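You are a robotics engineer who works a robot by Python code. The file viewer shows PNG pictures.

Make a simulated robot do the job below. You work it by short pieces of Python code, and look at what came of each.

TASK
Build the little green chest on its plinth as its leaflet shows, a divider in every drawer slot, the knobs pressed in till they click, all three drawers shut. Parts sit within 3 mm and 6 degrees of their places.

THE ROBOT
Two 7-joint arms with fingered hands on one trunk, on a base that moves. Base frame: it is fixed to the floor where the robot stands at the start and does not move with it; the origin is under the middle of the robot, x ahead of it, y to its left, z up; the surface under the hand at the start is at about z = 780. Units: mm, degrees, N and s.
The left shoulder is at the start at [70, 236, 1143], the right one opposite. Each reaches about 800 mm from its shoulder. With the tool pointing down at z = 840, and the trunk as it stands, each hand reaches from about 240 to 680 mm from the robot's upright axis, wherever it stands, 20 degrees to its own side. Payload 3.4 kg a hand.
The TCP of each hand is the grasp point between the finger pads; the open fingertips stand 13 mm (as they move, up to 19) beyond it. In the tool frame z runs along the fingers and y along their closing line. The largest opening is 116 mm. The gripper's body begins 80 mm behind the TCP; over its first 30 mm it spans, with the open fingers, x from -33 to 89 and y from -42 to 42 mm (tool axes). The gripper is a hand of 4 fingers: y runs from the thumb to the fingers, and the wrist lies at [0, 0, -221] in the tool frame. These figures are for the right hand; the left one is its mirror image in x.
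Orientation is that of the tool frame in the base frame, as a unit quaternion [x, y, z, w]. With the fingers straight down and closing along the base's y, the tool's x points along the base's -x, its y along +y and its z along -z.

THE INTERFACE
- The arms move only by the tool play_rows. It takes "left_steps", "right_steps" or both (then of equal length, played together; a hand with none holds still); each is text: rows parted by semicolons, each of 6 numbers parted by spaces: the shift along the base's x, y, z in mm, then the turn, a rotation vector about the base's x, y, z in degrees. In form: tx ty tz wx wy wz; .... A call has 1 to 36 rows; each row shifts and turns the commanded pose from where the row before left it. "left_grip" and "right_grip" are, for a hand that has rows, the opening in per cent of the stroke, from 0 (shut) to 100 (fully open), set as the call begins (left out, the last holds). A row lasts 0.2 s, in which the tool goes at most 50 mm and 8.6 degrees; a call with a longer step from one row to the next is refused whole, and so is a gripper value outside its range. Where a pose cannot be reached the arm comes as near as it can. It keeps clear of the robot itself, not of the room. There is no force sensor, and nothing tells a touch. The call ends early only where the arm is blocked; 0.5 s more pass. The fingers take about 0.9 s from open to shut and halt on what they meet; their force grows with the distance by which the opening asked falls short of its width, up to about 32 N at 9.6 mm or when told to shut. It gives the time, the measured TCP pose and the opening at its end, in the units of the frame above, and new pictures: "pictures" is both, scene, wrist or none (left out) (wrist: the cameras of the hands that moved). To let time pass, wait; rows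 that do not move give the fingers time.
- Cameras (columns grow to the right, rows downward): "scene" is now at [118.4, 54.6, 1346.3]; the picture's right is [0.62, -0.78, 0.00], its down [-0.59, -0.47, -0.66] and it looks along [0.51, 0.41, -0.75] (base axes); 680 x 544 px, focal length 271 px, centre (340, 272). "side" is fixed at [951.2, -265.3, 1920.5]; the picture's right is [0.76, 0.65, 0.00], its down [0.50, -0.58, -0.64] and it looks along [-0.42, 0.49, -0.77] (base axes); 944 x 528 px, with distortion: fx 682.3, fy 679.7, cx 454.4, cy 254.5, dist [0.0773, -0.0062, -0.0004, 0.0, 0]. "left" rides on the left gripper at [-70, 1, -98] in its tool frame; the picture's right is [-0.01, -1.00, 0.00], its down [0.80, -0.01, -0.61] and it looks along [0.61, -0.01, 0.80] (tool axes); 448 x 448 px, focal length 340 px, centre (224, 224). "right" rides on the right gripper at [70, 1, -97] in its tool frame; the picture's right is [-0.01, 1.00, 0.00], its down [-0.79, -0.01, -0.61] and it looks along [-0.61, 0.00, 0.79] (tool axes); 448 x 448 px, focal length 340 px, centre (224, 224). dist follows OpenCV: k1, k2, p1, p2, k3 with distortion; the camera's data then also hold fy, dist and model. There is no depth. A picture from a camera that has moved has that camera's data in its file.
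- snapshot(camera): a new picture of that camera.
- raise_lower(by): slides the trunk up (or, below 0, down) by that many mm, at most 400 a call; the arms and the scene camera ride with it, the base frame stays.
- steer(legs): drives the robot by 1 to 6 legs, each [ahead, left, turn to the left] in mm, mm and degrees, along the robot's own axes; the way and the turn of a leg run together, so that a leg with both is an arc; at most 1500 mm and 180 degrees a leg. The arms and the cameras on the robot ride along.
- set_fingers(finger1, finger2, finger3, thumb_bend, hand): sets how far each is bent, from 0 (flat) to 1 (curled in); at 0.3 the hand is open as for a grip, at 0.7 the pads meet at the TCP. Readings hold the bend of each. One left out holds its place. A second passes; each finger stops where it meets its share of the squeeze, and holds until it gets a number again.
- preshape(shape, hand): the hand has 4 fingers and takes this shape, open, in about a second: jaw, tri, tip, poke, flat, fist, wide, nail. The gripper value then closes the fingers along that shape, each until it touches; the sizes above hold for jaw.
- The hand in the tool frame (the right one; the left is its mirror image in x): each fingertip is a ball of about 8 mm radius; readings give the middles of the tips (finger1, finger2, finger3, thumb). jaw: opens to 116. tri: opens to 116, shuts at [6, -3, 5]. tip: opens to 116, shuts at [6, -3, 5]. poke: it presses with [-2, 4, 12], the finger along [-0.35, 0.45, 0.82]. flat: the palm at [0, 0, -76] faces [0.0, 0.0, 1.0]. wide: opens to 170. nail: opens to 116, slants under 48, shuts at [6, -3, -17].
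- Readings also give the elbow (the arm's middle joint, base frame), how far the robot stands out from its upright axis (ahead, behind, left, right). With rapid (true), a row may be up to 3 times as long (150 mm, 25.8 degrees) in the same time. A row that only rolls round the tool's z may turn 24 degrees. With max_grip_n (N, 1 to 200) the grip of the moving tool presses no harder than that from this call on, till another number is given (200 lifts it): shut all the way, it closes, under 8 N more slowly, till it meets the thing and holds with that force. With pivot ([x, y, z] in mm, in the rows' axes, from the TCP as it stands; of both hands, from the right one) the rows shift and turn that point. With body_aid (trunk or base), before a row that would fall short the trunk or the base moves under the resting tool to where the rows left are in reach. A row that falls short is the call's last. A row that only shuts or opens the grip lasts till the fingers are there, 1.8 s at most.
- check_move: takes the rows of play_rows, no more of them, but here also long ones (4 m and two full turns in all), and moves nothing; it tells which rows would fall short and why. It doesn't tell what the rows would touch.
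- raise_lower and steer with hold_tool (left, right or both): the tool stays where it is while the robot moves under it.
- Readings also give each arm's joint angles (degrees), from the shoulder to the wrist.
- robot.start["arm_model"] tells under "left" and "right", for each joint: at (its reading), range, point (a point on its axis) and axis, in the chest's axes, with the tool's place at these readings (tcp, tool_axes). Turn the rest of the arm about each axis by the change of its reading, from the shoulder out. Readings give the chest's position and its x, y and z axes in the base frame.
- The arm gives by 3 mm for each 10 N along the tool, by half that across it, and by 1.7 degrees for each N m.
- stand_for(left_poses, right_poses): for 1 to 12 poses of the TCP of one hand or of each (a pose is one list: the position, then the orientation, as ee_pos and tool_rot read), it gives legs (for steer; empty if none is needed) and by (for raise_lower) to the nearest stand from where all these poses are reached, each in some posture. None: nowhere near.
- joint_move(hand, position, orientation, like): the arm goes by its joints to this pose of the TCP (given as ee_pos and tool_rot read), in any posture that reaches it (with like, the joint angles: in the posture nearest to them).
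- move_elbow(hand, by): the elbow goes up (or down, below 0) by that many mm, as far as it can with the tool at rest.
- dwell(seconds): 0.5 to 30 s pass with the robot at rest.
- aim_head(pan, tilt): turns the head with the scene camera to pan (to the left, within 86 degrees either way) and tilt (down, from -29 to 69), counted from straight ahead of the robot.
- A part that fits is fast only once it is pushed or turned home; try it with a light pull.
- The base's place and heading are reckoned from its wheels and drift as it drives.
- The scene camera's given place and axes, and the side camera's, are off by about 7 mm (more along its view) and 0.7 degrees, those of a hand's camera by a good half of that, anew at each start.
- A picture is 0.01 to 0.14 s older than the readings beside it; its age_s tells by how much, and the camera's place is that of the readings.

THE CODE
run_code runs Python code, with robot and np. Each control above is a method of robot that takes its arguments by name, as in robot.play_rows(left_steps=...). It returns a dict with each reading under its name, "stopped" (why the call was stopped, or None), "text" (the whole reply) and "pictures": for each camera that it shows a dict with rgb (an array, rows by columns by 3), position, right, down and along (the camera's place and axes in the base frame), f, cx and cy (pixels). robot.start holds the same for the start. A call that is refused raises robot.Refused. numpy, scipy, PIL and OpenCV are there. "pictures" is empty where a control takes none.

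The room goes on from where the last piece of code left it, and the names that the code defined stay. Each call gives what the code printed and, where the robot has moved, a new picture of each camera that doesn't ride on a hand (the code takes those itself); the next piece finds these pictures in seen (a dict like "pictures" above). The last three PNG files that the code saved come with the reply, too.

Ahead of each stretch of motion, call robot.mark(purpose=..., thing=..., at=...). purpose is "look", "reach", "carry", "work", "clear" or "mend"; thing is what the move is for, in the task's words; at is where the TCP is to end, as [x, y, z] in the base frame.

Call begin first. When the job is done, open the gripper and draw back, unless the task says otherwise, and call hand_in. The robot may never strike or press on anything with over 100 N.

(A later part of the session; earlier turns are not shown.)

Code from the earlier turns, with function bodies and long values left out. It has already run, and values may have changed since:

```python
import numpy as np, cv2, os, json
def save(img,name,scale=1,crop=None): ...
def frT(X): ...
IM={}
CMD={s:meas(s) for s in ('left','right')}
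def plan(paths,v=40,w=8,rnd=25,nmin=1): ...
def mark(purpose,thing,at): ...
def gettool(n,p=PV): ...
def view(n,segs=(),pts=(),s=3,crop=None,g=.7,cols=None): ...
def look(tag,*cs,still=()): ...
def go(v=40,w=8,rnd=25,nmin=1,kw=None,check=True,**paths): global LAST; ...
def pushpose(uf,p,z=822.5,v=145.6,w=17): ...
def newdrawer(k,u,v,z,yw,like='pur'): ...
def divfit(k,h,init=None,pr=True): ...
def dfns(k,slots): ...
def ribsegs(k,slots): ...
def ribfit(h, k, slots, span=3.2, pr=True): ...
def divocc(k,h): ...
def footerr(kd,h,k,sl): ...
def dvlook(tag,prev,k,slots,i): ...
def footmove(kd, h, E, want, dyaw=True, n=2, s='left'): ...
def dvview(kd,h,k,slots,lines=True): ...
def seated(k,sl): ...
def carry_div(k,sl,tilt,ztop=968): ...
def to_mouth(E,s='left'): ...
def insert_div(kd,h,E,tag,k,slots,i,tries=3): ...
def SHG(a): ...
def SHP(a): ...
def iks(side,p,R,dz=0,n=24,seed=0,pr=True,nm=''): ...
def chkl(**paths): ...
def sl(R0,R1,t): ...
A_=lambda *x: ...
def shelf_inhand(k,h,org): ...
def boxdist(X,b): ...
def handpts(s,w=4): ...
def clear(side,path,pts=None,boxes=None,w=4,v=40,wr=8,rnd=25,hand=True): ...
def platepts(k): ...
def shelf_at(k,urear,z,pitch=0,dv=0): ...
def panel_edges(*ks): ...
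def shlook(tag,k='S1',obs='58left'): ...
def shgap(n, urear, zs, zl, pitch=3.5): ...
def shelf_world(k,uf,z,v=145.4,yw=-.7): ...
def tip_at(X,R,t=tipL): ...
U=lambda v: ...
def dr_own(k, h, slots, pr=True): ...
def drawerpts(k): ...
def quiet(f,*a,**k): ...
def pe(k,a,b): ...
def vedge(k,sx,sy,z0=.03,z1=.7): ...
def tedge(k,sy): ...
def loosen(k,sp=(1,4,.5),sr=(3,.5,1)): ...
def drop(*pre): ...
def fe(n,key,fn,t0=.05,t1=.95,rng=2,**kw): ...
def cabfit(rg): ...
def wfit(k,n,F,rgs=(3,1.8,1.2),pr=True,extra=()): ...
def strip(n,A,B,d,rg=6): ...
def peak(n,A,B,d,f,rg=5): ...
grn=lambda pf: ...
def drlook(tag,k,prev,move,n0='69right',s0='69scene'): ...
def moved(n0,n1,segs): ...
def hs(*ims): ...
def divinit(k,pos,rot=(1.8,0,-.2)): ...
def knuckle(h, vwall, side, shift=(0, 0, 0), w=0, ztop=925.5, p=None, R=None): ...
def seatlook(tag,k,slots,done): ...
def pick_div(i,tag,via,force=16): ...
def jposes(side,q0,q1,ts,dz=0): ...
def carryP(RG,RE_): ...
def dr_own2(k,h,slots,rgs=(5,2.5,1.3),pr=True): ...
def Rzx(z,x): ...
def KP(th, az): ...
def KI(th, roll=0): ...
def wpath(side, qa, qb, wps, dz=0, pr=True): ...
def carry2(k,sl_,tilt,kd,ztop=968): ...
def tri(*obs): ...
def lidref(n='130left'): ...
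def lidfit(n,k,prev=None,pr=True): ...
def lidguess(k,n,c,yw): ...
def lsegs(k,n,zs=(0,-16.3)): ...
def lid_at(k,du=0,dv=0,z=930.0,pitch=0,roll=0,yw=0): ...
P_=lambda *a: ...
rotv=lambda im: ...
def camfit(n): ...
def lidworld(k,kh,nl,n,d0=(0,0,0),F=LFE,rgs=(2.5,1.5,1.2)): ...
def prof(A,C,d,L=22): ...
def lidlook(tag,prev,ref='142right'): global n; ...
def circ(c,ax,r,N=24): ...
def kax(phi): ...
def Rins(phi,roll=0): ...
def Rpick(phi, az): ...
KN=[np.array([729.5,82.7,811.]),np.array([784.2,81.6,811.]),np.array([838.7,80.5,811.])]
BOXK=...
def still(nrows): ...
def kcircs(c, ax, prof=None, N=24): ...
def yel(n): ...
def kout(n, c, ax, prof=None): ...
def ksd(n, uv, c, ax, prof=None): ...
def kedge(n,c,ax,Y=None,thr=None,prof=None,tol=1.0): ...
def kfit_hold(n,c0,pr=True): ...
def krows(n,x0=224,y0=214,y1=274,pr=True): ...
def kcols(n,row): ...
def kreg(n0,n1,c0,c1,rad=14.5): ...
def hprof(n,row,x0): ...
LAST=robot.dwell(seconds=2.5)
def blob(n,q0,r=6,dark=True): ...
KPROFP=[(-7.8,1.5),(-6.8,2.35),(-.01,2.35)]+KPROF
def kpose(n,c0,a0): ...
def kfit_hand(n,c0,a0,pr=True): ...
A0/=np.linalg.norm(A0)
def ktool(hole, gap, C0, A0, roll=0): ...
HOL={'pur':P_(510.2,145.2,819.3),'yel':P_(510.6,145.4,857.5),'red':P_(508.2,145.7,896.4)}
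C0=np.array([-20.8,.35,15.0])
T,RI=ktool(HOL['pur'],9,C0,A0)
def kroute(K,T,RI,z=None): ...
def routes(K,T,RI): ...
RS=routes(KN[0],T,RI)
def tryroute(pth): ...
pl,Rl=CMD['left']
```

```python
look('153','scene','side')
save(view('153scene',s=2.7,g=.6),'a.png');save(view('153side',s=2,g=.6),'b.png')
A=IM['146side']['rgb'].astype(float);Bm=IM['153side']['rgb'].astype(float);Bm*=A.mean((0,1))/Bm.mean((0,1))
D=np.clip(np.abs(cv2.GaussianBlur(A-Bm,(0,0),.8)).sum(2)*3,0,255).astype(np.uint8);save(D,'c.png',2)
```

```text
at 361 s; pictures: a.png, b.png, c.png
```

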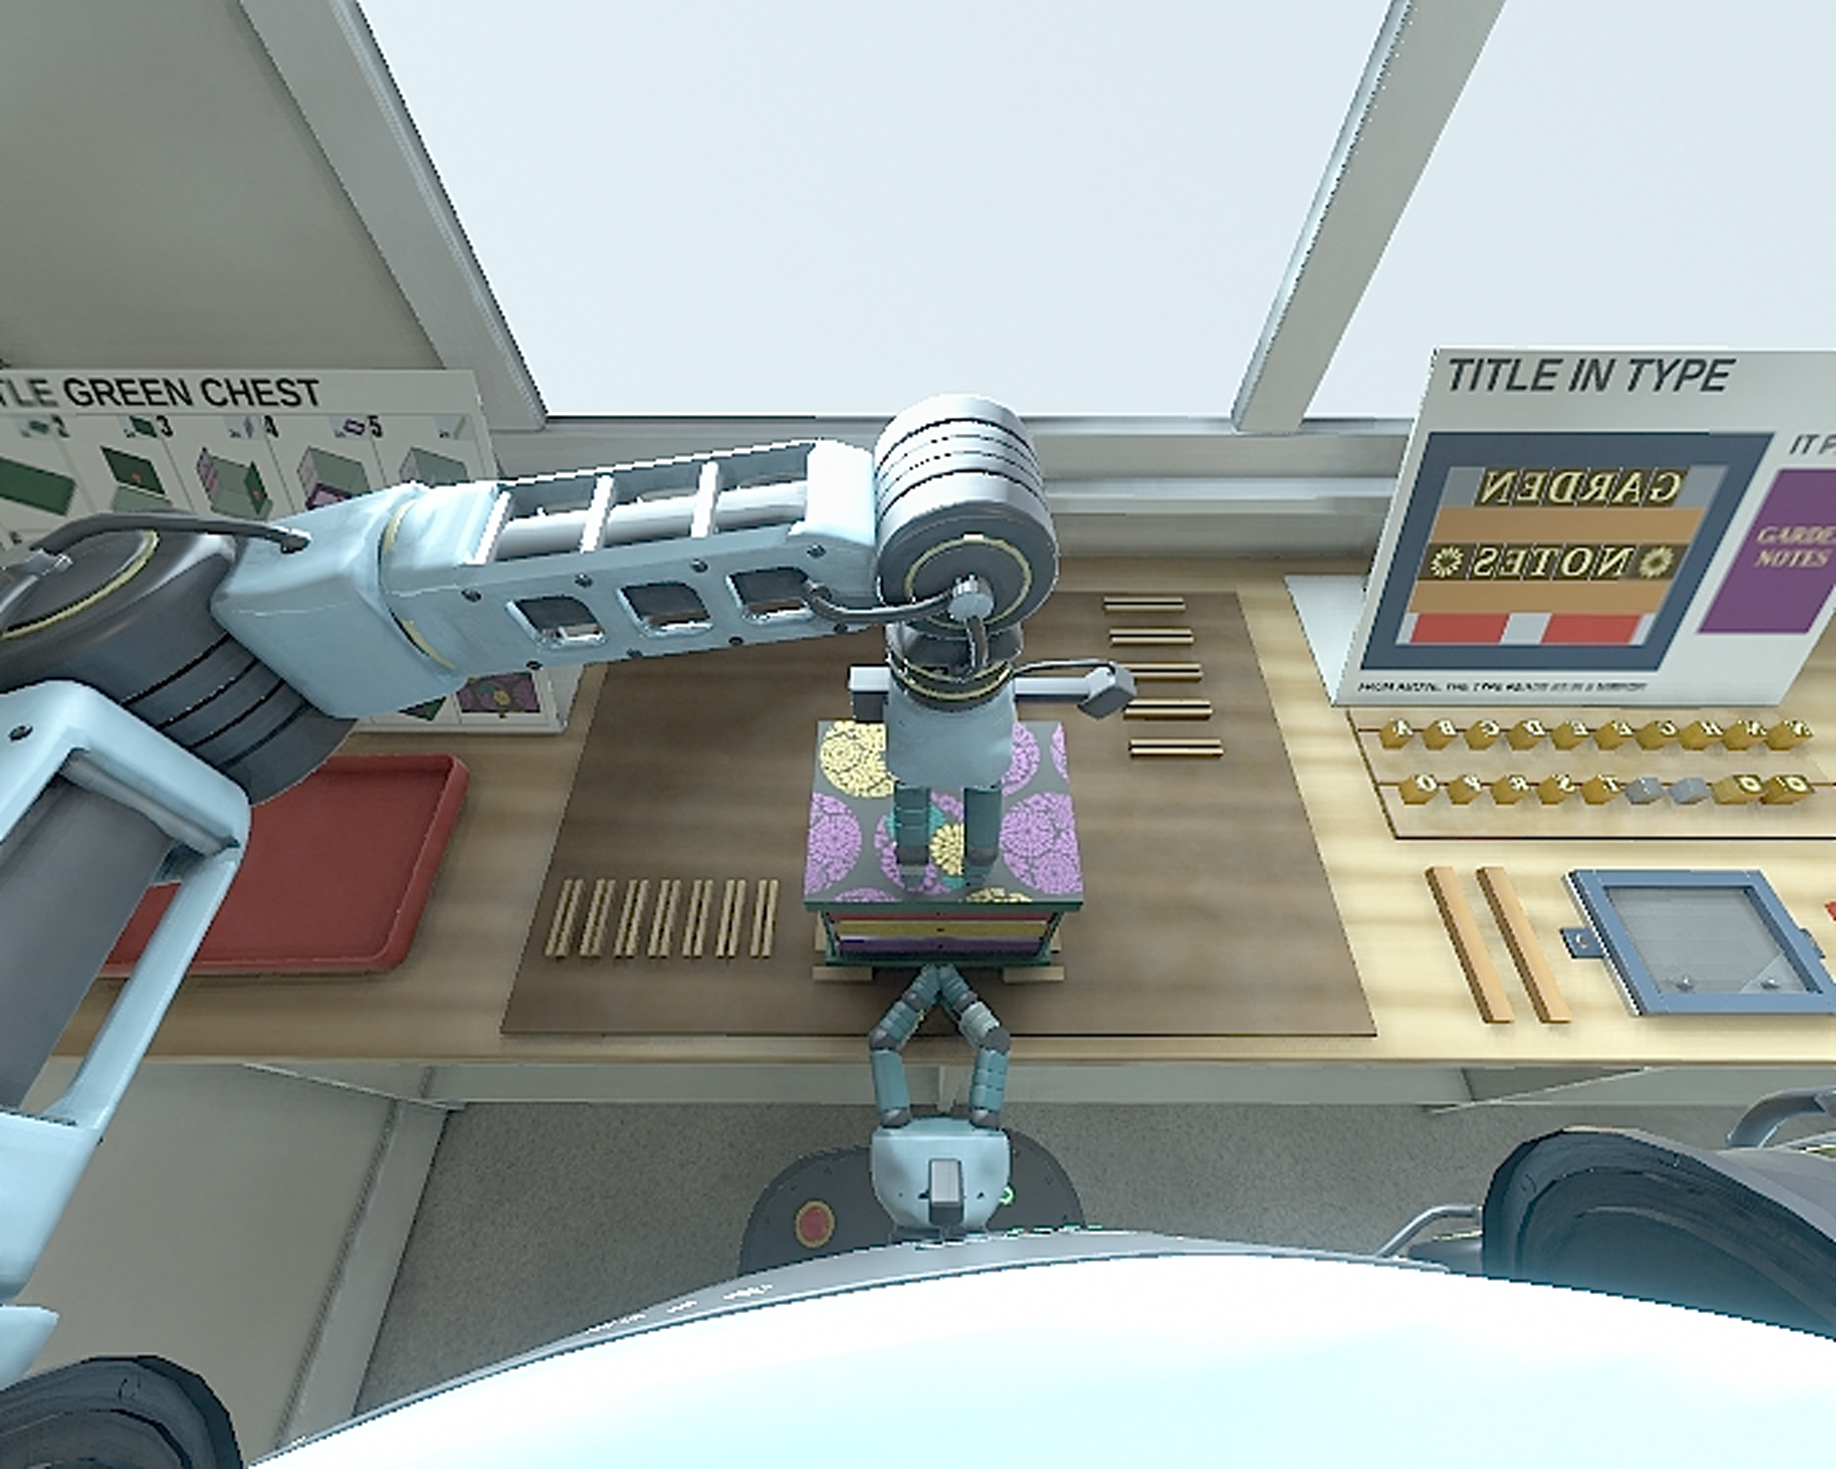

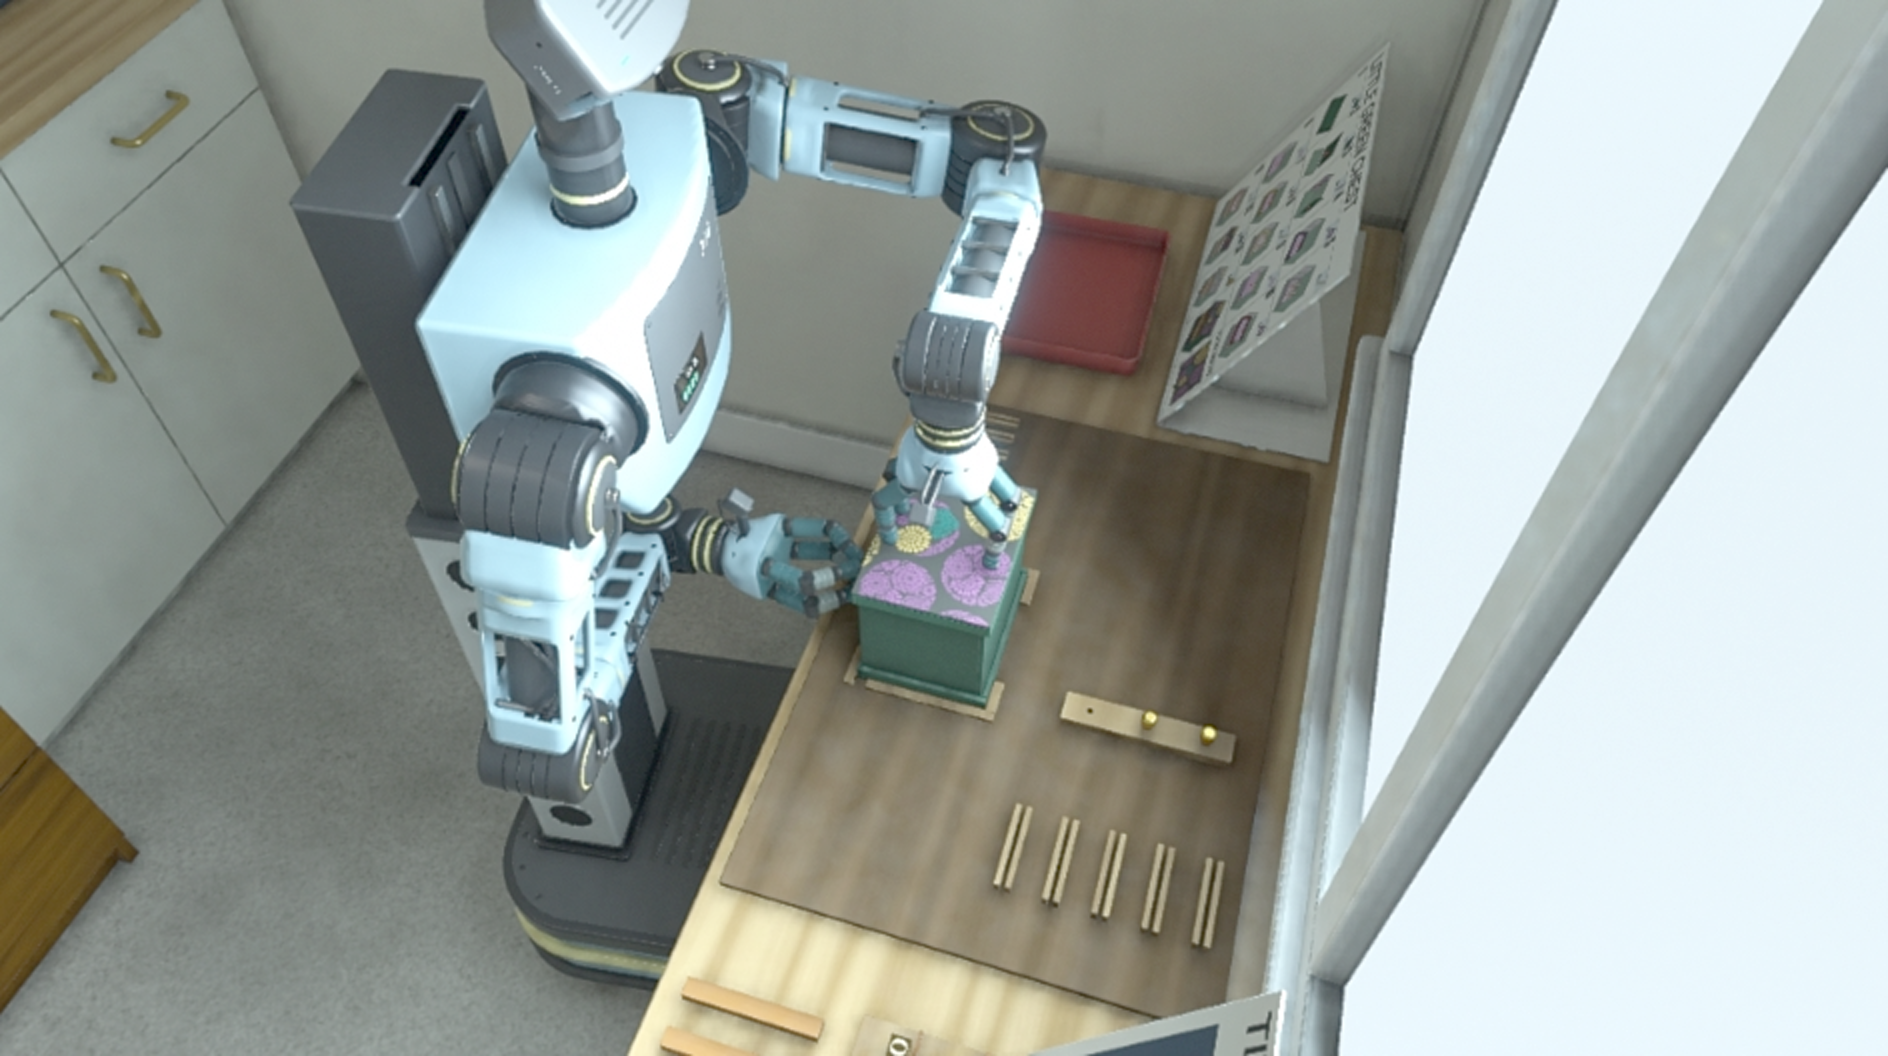

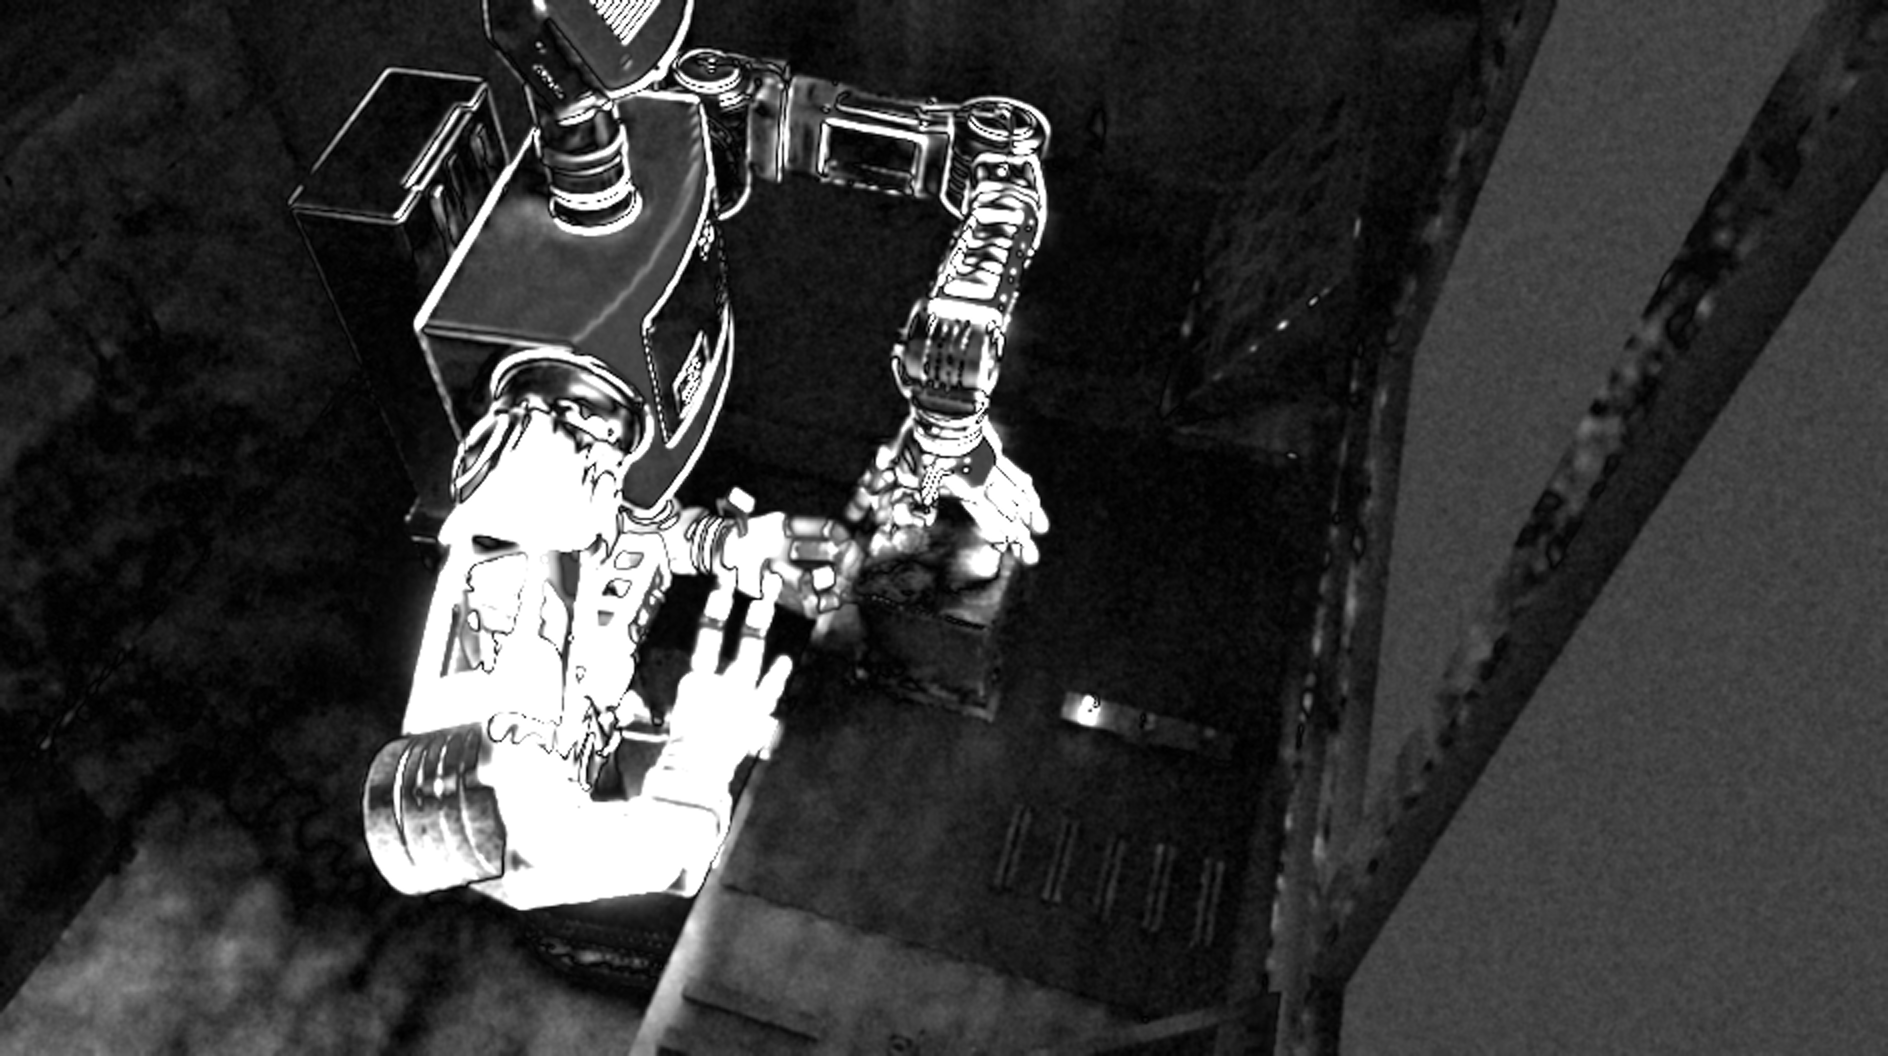

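```python
def goldmap(n):
    im=cv2.GaussianBlur(IM[n]['rgb'].astype(np.float32),(0,0),.7);y=(im[...,0]+im[...,1]-2*im[...,2])/(im.sum(2)+30);return y-cv2.medianBlur(np.clip(y*200+80,0,255).astype(np.uint8),15).astype(np.float32)/200+80/200
for nn in ('153scene','153side','153left','153right'):
    G_=goldmap(nn);m=(G_>.09).astype(np.uint8);k,lab,st,cen=cv2.connectedComponentsWithStats(m)
    print(nn,[(cen[j].round().astype(int).tolist(),int(st[j,4]),round(float(G_[lab==j].max()),2)) for j in range(1,k) if 2<=st[j,4]<=120 and max(st[j,2:4])<20][:70])
save(view('153scene',s=4,crop=(90,380,565,490),g=.45),'a.png')
save(view('153side',s=3.6,crop=(0,170,500,528),g=.45),'b.png')
save(hs(view('153left',s=2,g=.5),view('153right',s=2,g=.45)),'c.png')
```

```text
153scene [([538, 174], 5, 0.11), ([552, 176], 34, 0.24), ([620, 176], 58, 0.35), ([636, 174], 16, 0.14), ([50, 177], 10, 0.14), ([569, 174], 3, 0.11), ([583, 174], 5, 0.15), ([590, 176], 2, 0.14), ([594, 174], 7, 0.15), ([603, 176], 11, 0.15), ([608, 177], 7, 0.13), ([567, 178], 6, 0.23), ([579, 180], 17, 0.2), ([592, 178], 3, 0.15), ([555, 181], 4, 0.17), ([94, 183], 3, 0.1), ([603, 183], 4, 0.16), ([186, 186], 5, 0.1), ([535, 190], 34, 0.29), ([614, 186], 5, 0.12), ([628, 190], 48, 0.38), ([144, 197], 52, 0.27), ([200, 188], 2, 0.1), ([194, 192], 4, 0.1), ([258, 196], 22, 0.13), ([295, 195], 18, 0.14), ([112, 198], 8, 0.11), ([532, 198], 7, 0.13), ([653, 198], 15, 0.15), ([181, 199], 3, 0.09), ([218, 201], 20, 0.12), ([108, 201], 3, 0.1), ([177, 206], 24, 0.12), ([599, 202], 3, 0.14), ([584, 205], 3, 0.12), ([654, 207], 46, 0.27), ([667, 207], 27, 0.14), ([674, 207], 19, 0.19), ([394, 208], 15, 0.15), ([535, 208], 10, 0.15), ([569, 206], 2, 0.13), ([613, 208], 6, 0.17), ([550, 210], 3, 0.16), ([597, 210], 4, 0.16),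 ([558, 210], 2, 0.16), ([325, 214], 4, 0.14), ([585, 213], 3, 0.11), ([594, 213], 2, 0.13), ([616, 213], 3, 0.12), ([270, 214], 3, 0.1), ([528, 214], 4, 0.15), ([547, 214], 3, 0.1), ([558, 214], 5, 0.1), ([301, 216], 2, 0.1), ([325, 218], 3, 0.1), ([355, 218], 3, 0.11), ([358, 216], 2, 0.09), ([526, 217], 9, 0.12), ([614, 218], 7, 0.13), ([678, 218], 6, 0.13), ([523, 224], 17, 0.22), ([613, 224], 18, 0.21), ([287, 225], 86, 0.22), ([310, 225], 2, 0.1), ([319, 226], 7, 0.12), ([436, 226], 4, 0.1), ([678, 229], 8, 0.17), ([348, 230], 22, 0.16), ([380, 231], 10, 0.16), ([216, 233], 71, 0.22)]
153side [([96, 0], 3, 0.1), ([396, 44], 36, 0.25), ([325, 42], 8, 0.1), ([512, 67], 34, 0.17), ([350, 66], 6, 0.09), ([393, 72], 68, 0.26), ([351, 72], 6, 0.1), ([254, 77], 24, 0.15), ([376, 87], 21, 0.17), ([522, 87], 18, 0.16), ([504, 97], 12, 0.11), ([470, 99], 2, 0.1), ([605, 101], 21, 0.15), ([683, 114], 14, 0.12), ([479, 126], 2, 0.1), ([615, 140], 2, 0.12), ([610, 154], 6, 0.12), ([600, 162], 44, 0.2), ([690, 166], 16, 0.17), ([349, 175], 20, 0.14), ([600, 177], 44, 0.23), ([591, 190], 11, 0.14), ([453, 211], 15, 0.14), ([461, 213], 15, 0.12), ([447, 225], 22, 0.14), ([463, 220], 8, 0.12), ([476, 223], 4, 0.1), ([302, 229], 30, 0.15), ([466, 236], 6, 0.12), ([441, 241], 30, 0.19), ([497, 249], 29, 0.21), ([512, 250], 3, 0.1), ([487, 261], 114, 0.26), ([378, 256], 10, 0.11), ([434, 257], 25, 0.13), ([365, 258], 2, 0.1), ([509, 260], 2, 0.1), ([358, 263], 13, 0.11), ([506, 267], 35, 0.2), ([346, 270], 6, 0.1), ([402, 269], 14, 0.12), ([412, 269], 9, 0.13), ([427, 270], 3, 0.11), ([433, 278], 58, 0.25), ([439, 273], 7, 0.1), ([346, 279], 5, 0.1), ([337, 287], 7, 0.12), ([420, 292], 40, 0.27), ([257, 301], 65, 0.21), ([386, 299], 2, 0.1), ([426, 304], 31, 0.22), ([411, 308], 3, 0.1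), ([250, 322], 2, 0.09), ([250, 324], 2, 0.09), ([1, 356], 15, 0.26), ([544, 355], 2, 0.15), ([574, 359], 65, 0.32), ([301, 359], 22, 0.19), ([533, 361], 7, 0.12), ([604, 367], 69, 0.44), ([538, 362], 2, 0.1), ([556, 367], 17, 0.14), ([579, 373], 3, 0.1), ([510, 410], 2, 0.1), ([507, 420], 17, 0.14), ([532, 421], 11, 0.13), ([65, 426], 49, 0.41), ([556, 425], 9, 0.13), ([528, 438], 19, 0.15), ([580, 436], 18, 0.14)]
153left [([412, 7], 3, 0.1), ([370, 16], 4, 0.1), ([323, 37], 15, 0.11), ([436, 40], 66, 0.31), ([369, 45], 5, 0.1), ([337, 52], 4, 0.1), ([379, 55], 11, 0.1), ([432, 58], 8, 0.15), ([328, 64], 10, 0.1), ([427, 72], 5, 0.13), ([350, 73], 10, 0.11), ([408, 82], 42, 0.22), ([423, 81], 28, 0.2), ([418, 92], 64, 0.31), ([298, 89], 2, 0.09), ([405, 95], 38, 0.26), ([395, 97], 28, 0.2), ([412, 108], 76, 0.26), ([114, 104], 9, 0.11), ([85, 110], 12, 0.12), ([392, 111], 3, 0.1), ([99, 113], 5, 0.1), ([389, 115], 12, 0.13), ([114, 118], 2, 0.09), ([403, 119], 9, 0.12), ([157, 121], 7, 0.1), ([387, 126], 16, 0.15), ([403, 126], 5, 0.11), ([313, 127], 17, 0.17), ([406, 130], 19, 0.15), ([298, 129], 15, 0.16), ([330, 131], 27, 0.16), ([116, 131], 5, 0.11), ([280, 133], 32, 0.19), ([387, 137], 24, 0.21), ([339, 141], 14, 0.18), ([398, 143], 68, 0.3), ([404, 138], 2, 0.12), ([124, 142], 9, 0.11), ([265, 144], 36, 0.19), ([28, 150], 15, 0.17), ([131, 151], 13, 0.11), ([341, 150], 2, 0.1), ([136, 153], 2, 0.1), ([183, 153], 5, 0.1), ([254, 158], 32, 0.22), ([336, 157], 10, 0.11), ([22, 158], 4, 0.11), ([154, 160], 3, 0.09), ([436, 160], 32, 0.16), ([137, 166], 8, 0.11), ([10, 168], 5, 0.11), ([338, 168], 10, 0.11), ([421, 168], 13, 0.11), ([163, 172], 12, 0.12), ([254, 172], 11, 0.15), ([128, 174], 7, 0.11), ([343, 182], 42, 0.23), ([123, 182], 19, 0.1), ([254, 187], 33, 0.21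), ([145, 186], 5, 0.11), ([228, 192], 12, 0.12), ([330, 192], 12, 0.16), ([355, 190], 2, 0.09), ([220, 198], 6, 0.11), ([264, 199], 30, 0.24), ([319, 199], 43, 0.21), ([256, 201], 12, 0.13), ([234, 203], 4, 0.11), ([277, 205], 20, 0.18)]
153right [([422, 61], 28, 0.23), ([27, 67], 29, 0.25), ([309, 79], 53, 0.46), ([389, 77], 3, 0.13), ([265, 80], 28, 0.31), ([64, 82], 7, 0.16), ([141, 82], 66, 0.44), ([185, 81], 25, 0.31), ([413, 88], 45, 0.32), ([40, 94], 42, 0.32), ([16, 94], 6, 0.11), ([50, 92], 6, 0.13), ([438, 106], 74, 0.17), ([428, 116], 5, 0.12), ([428, 120], 14, 0.18), ([437, 120], 5, 0.1), ([425, 128], 10, 0.13), ([423, 136], 20, 0.16), ([288, 156], 13, 0.22), ([394, 158], 37, 0.35), ([159, 157], 6, 0.17), ([60, 163], 40, 0.37), ([301, 162], 11, 0.25), ([144, 164], 13, 0.19), ([380, 175], 14, 0.12), ([69, 181], 40, 0.12), ([404, 190], 15, 0.15), ([51, 199], 16, 0.15), ([8, 208], 67, 0.15), ([28, 201], 4, 0.1), ([175, 211], 12, 0.12), ([240, 226], 4, 0.11), ([208, 226], 2, 0.1), ([428, 234], 14, 0.18), ([170, 238], 2, 0.09), ([266, 238], 14, 0.12), ([179, 239], 17, 0.16), ([108, 267], 39, 0.25), ([446, 266], 16, 0.19), ([124, 268], 23, 0.15), ([224, 267], 3, 0.1), ([231, 272], 5, 0.11), ([0, 278], 13, 0.18), ([126, 276], 4, 0.1), ([114, 283], 56, 0.28), ([198, 287], 3, 0.14), ([251, 287], 6, 0.15), ([264, 299], 14, 0.18), ([184, 299], 9, 0.15), ([138, 345], 15, 0.17), ([312, 344], 10, 0.13), ([140, 367], 19, 0.16), ([309, 367], 22, 0.2), ([140, 400], 9, 0.12), ([308, 438], 8, 0.11), ([141, 442], 34, 0.4)]
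at 361 s; pictures: a.png, b.png, c.png
```

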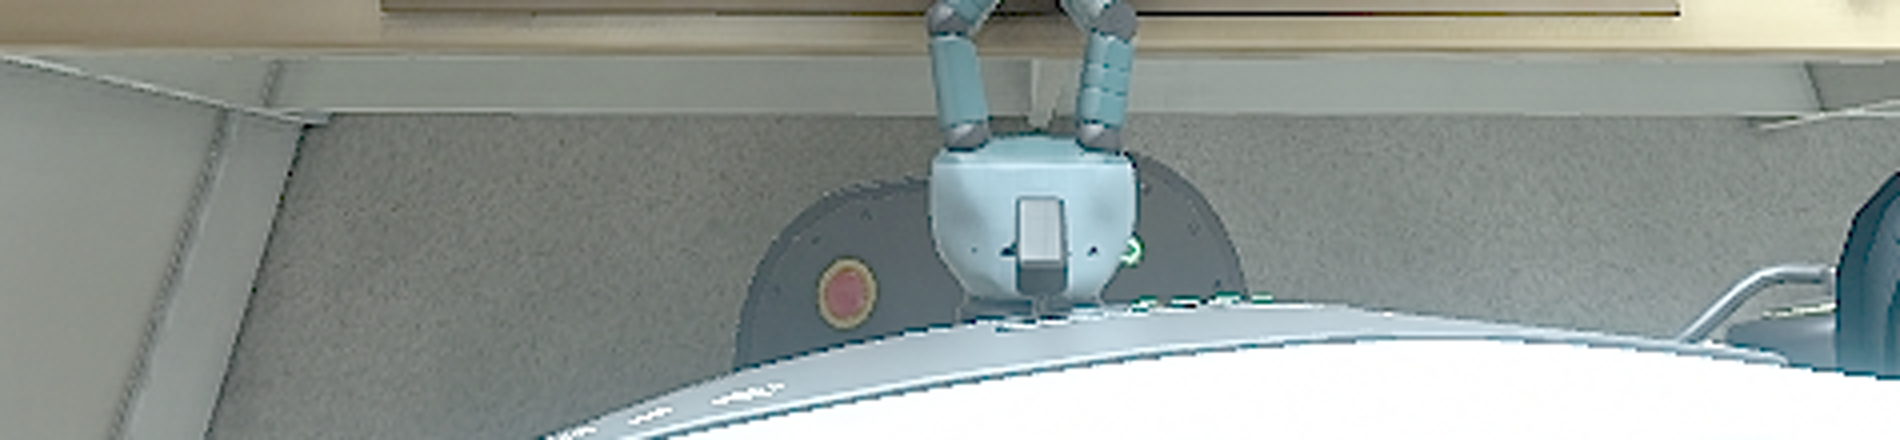

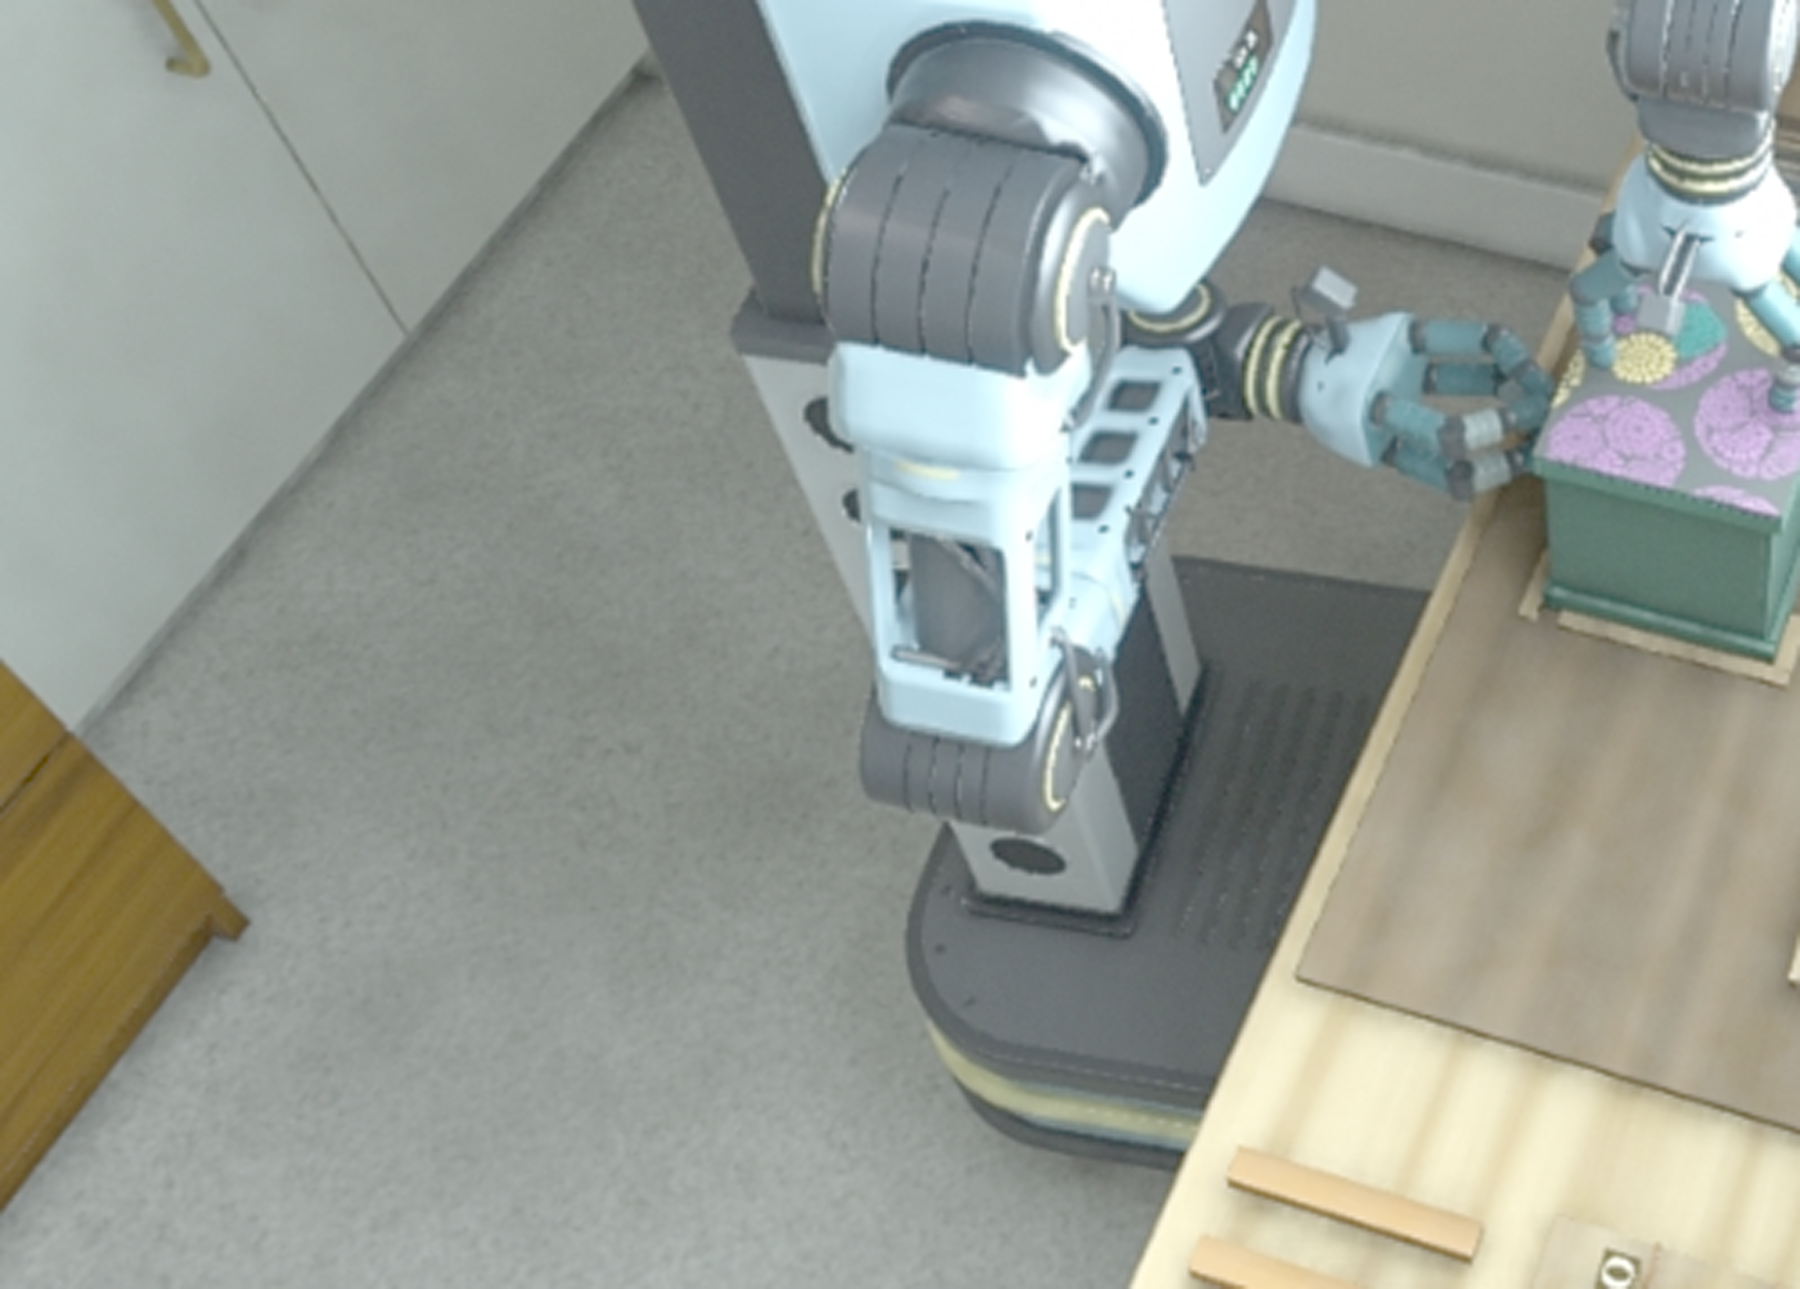

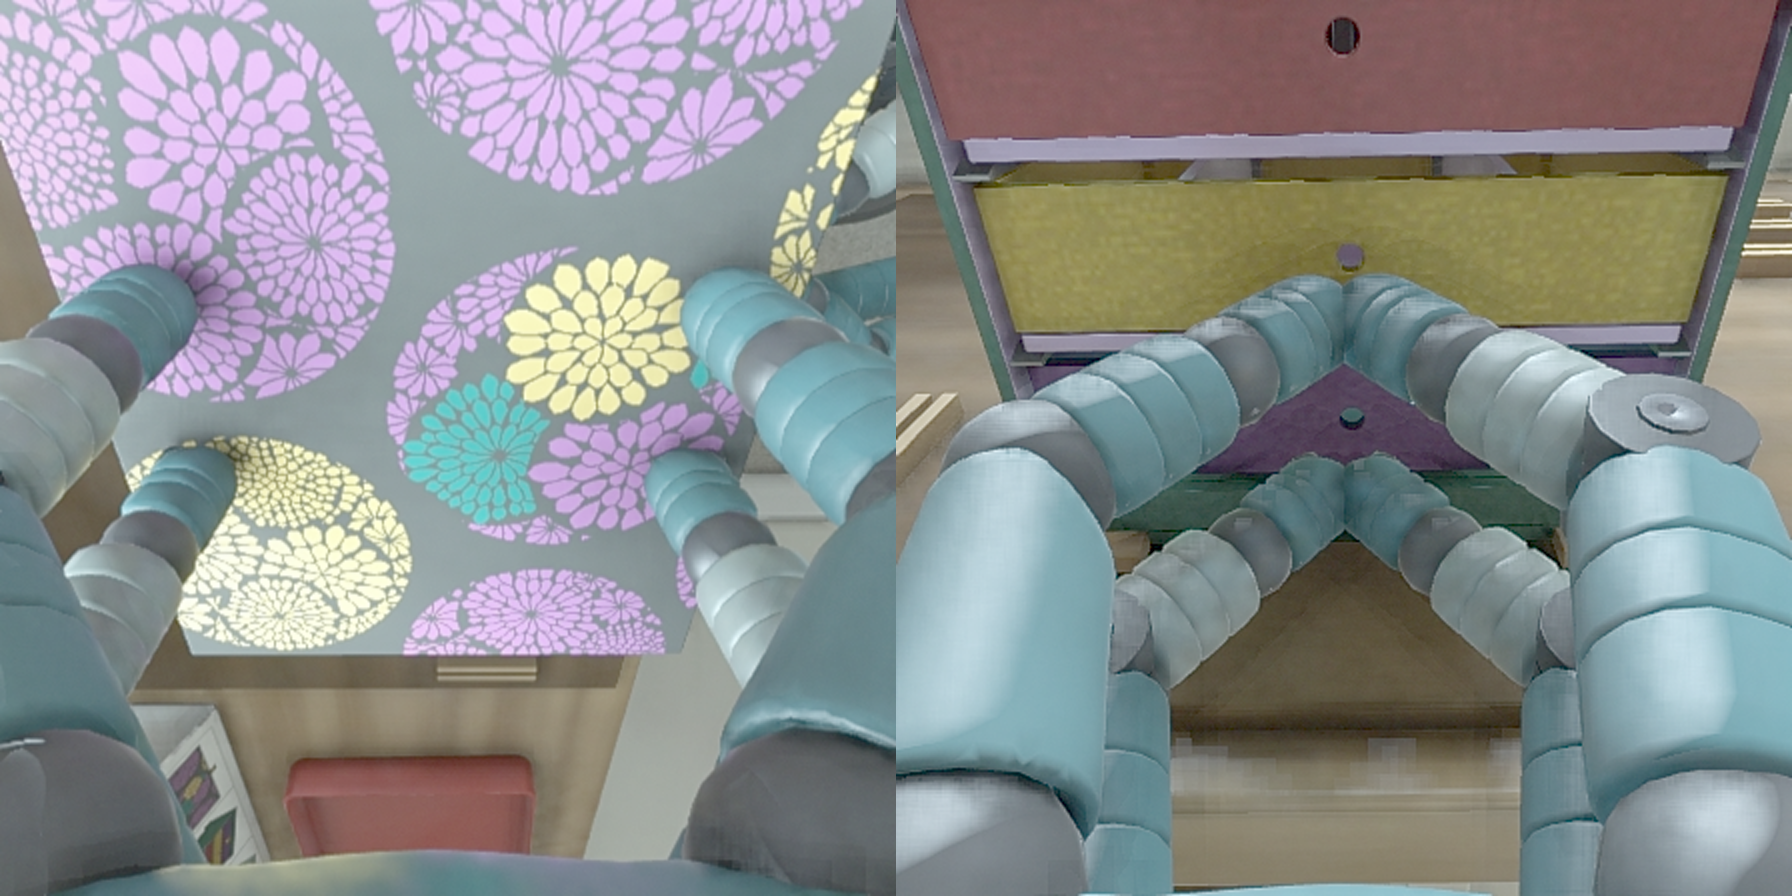

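```python
import inspect
from PIL import Image
def sv(n,name,s=2,g=0.7,crop=None):
    im=IM[n]['rgb'] if isinstance(IM[n],dict) else IM[n]
    x=(255*(im/255.)**g).astype(np.uint8)
    if crop: x=x[crop[1]:crop[3],crop[0]:crop[2]]
    I=Image.fromarray(x); I=I.resize((int(I.width*s),int(I.height*s)),Image.BICUBIC); I.save(name)
print(IM['153scene'].keys())
sv('153scene','a.png',2.6); sv('153side','b.png',2); sv('153right','c.png',2)
```

```text
dict_keys(['position', 'right', 'down', 'along', 'f', 'cx', 'cy', 'age_s', 'rgb', 'cam', 'stand', 'rd', 'o0', 'R0', 'f32'])
at 361 s; pictures: a.png, b.png, c.png
```

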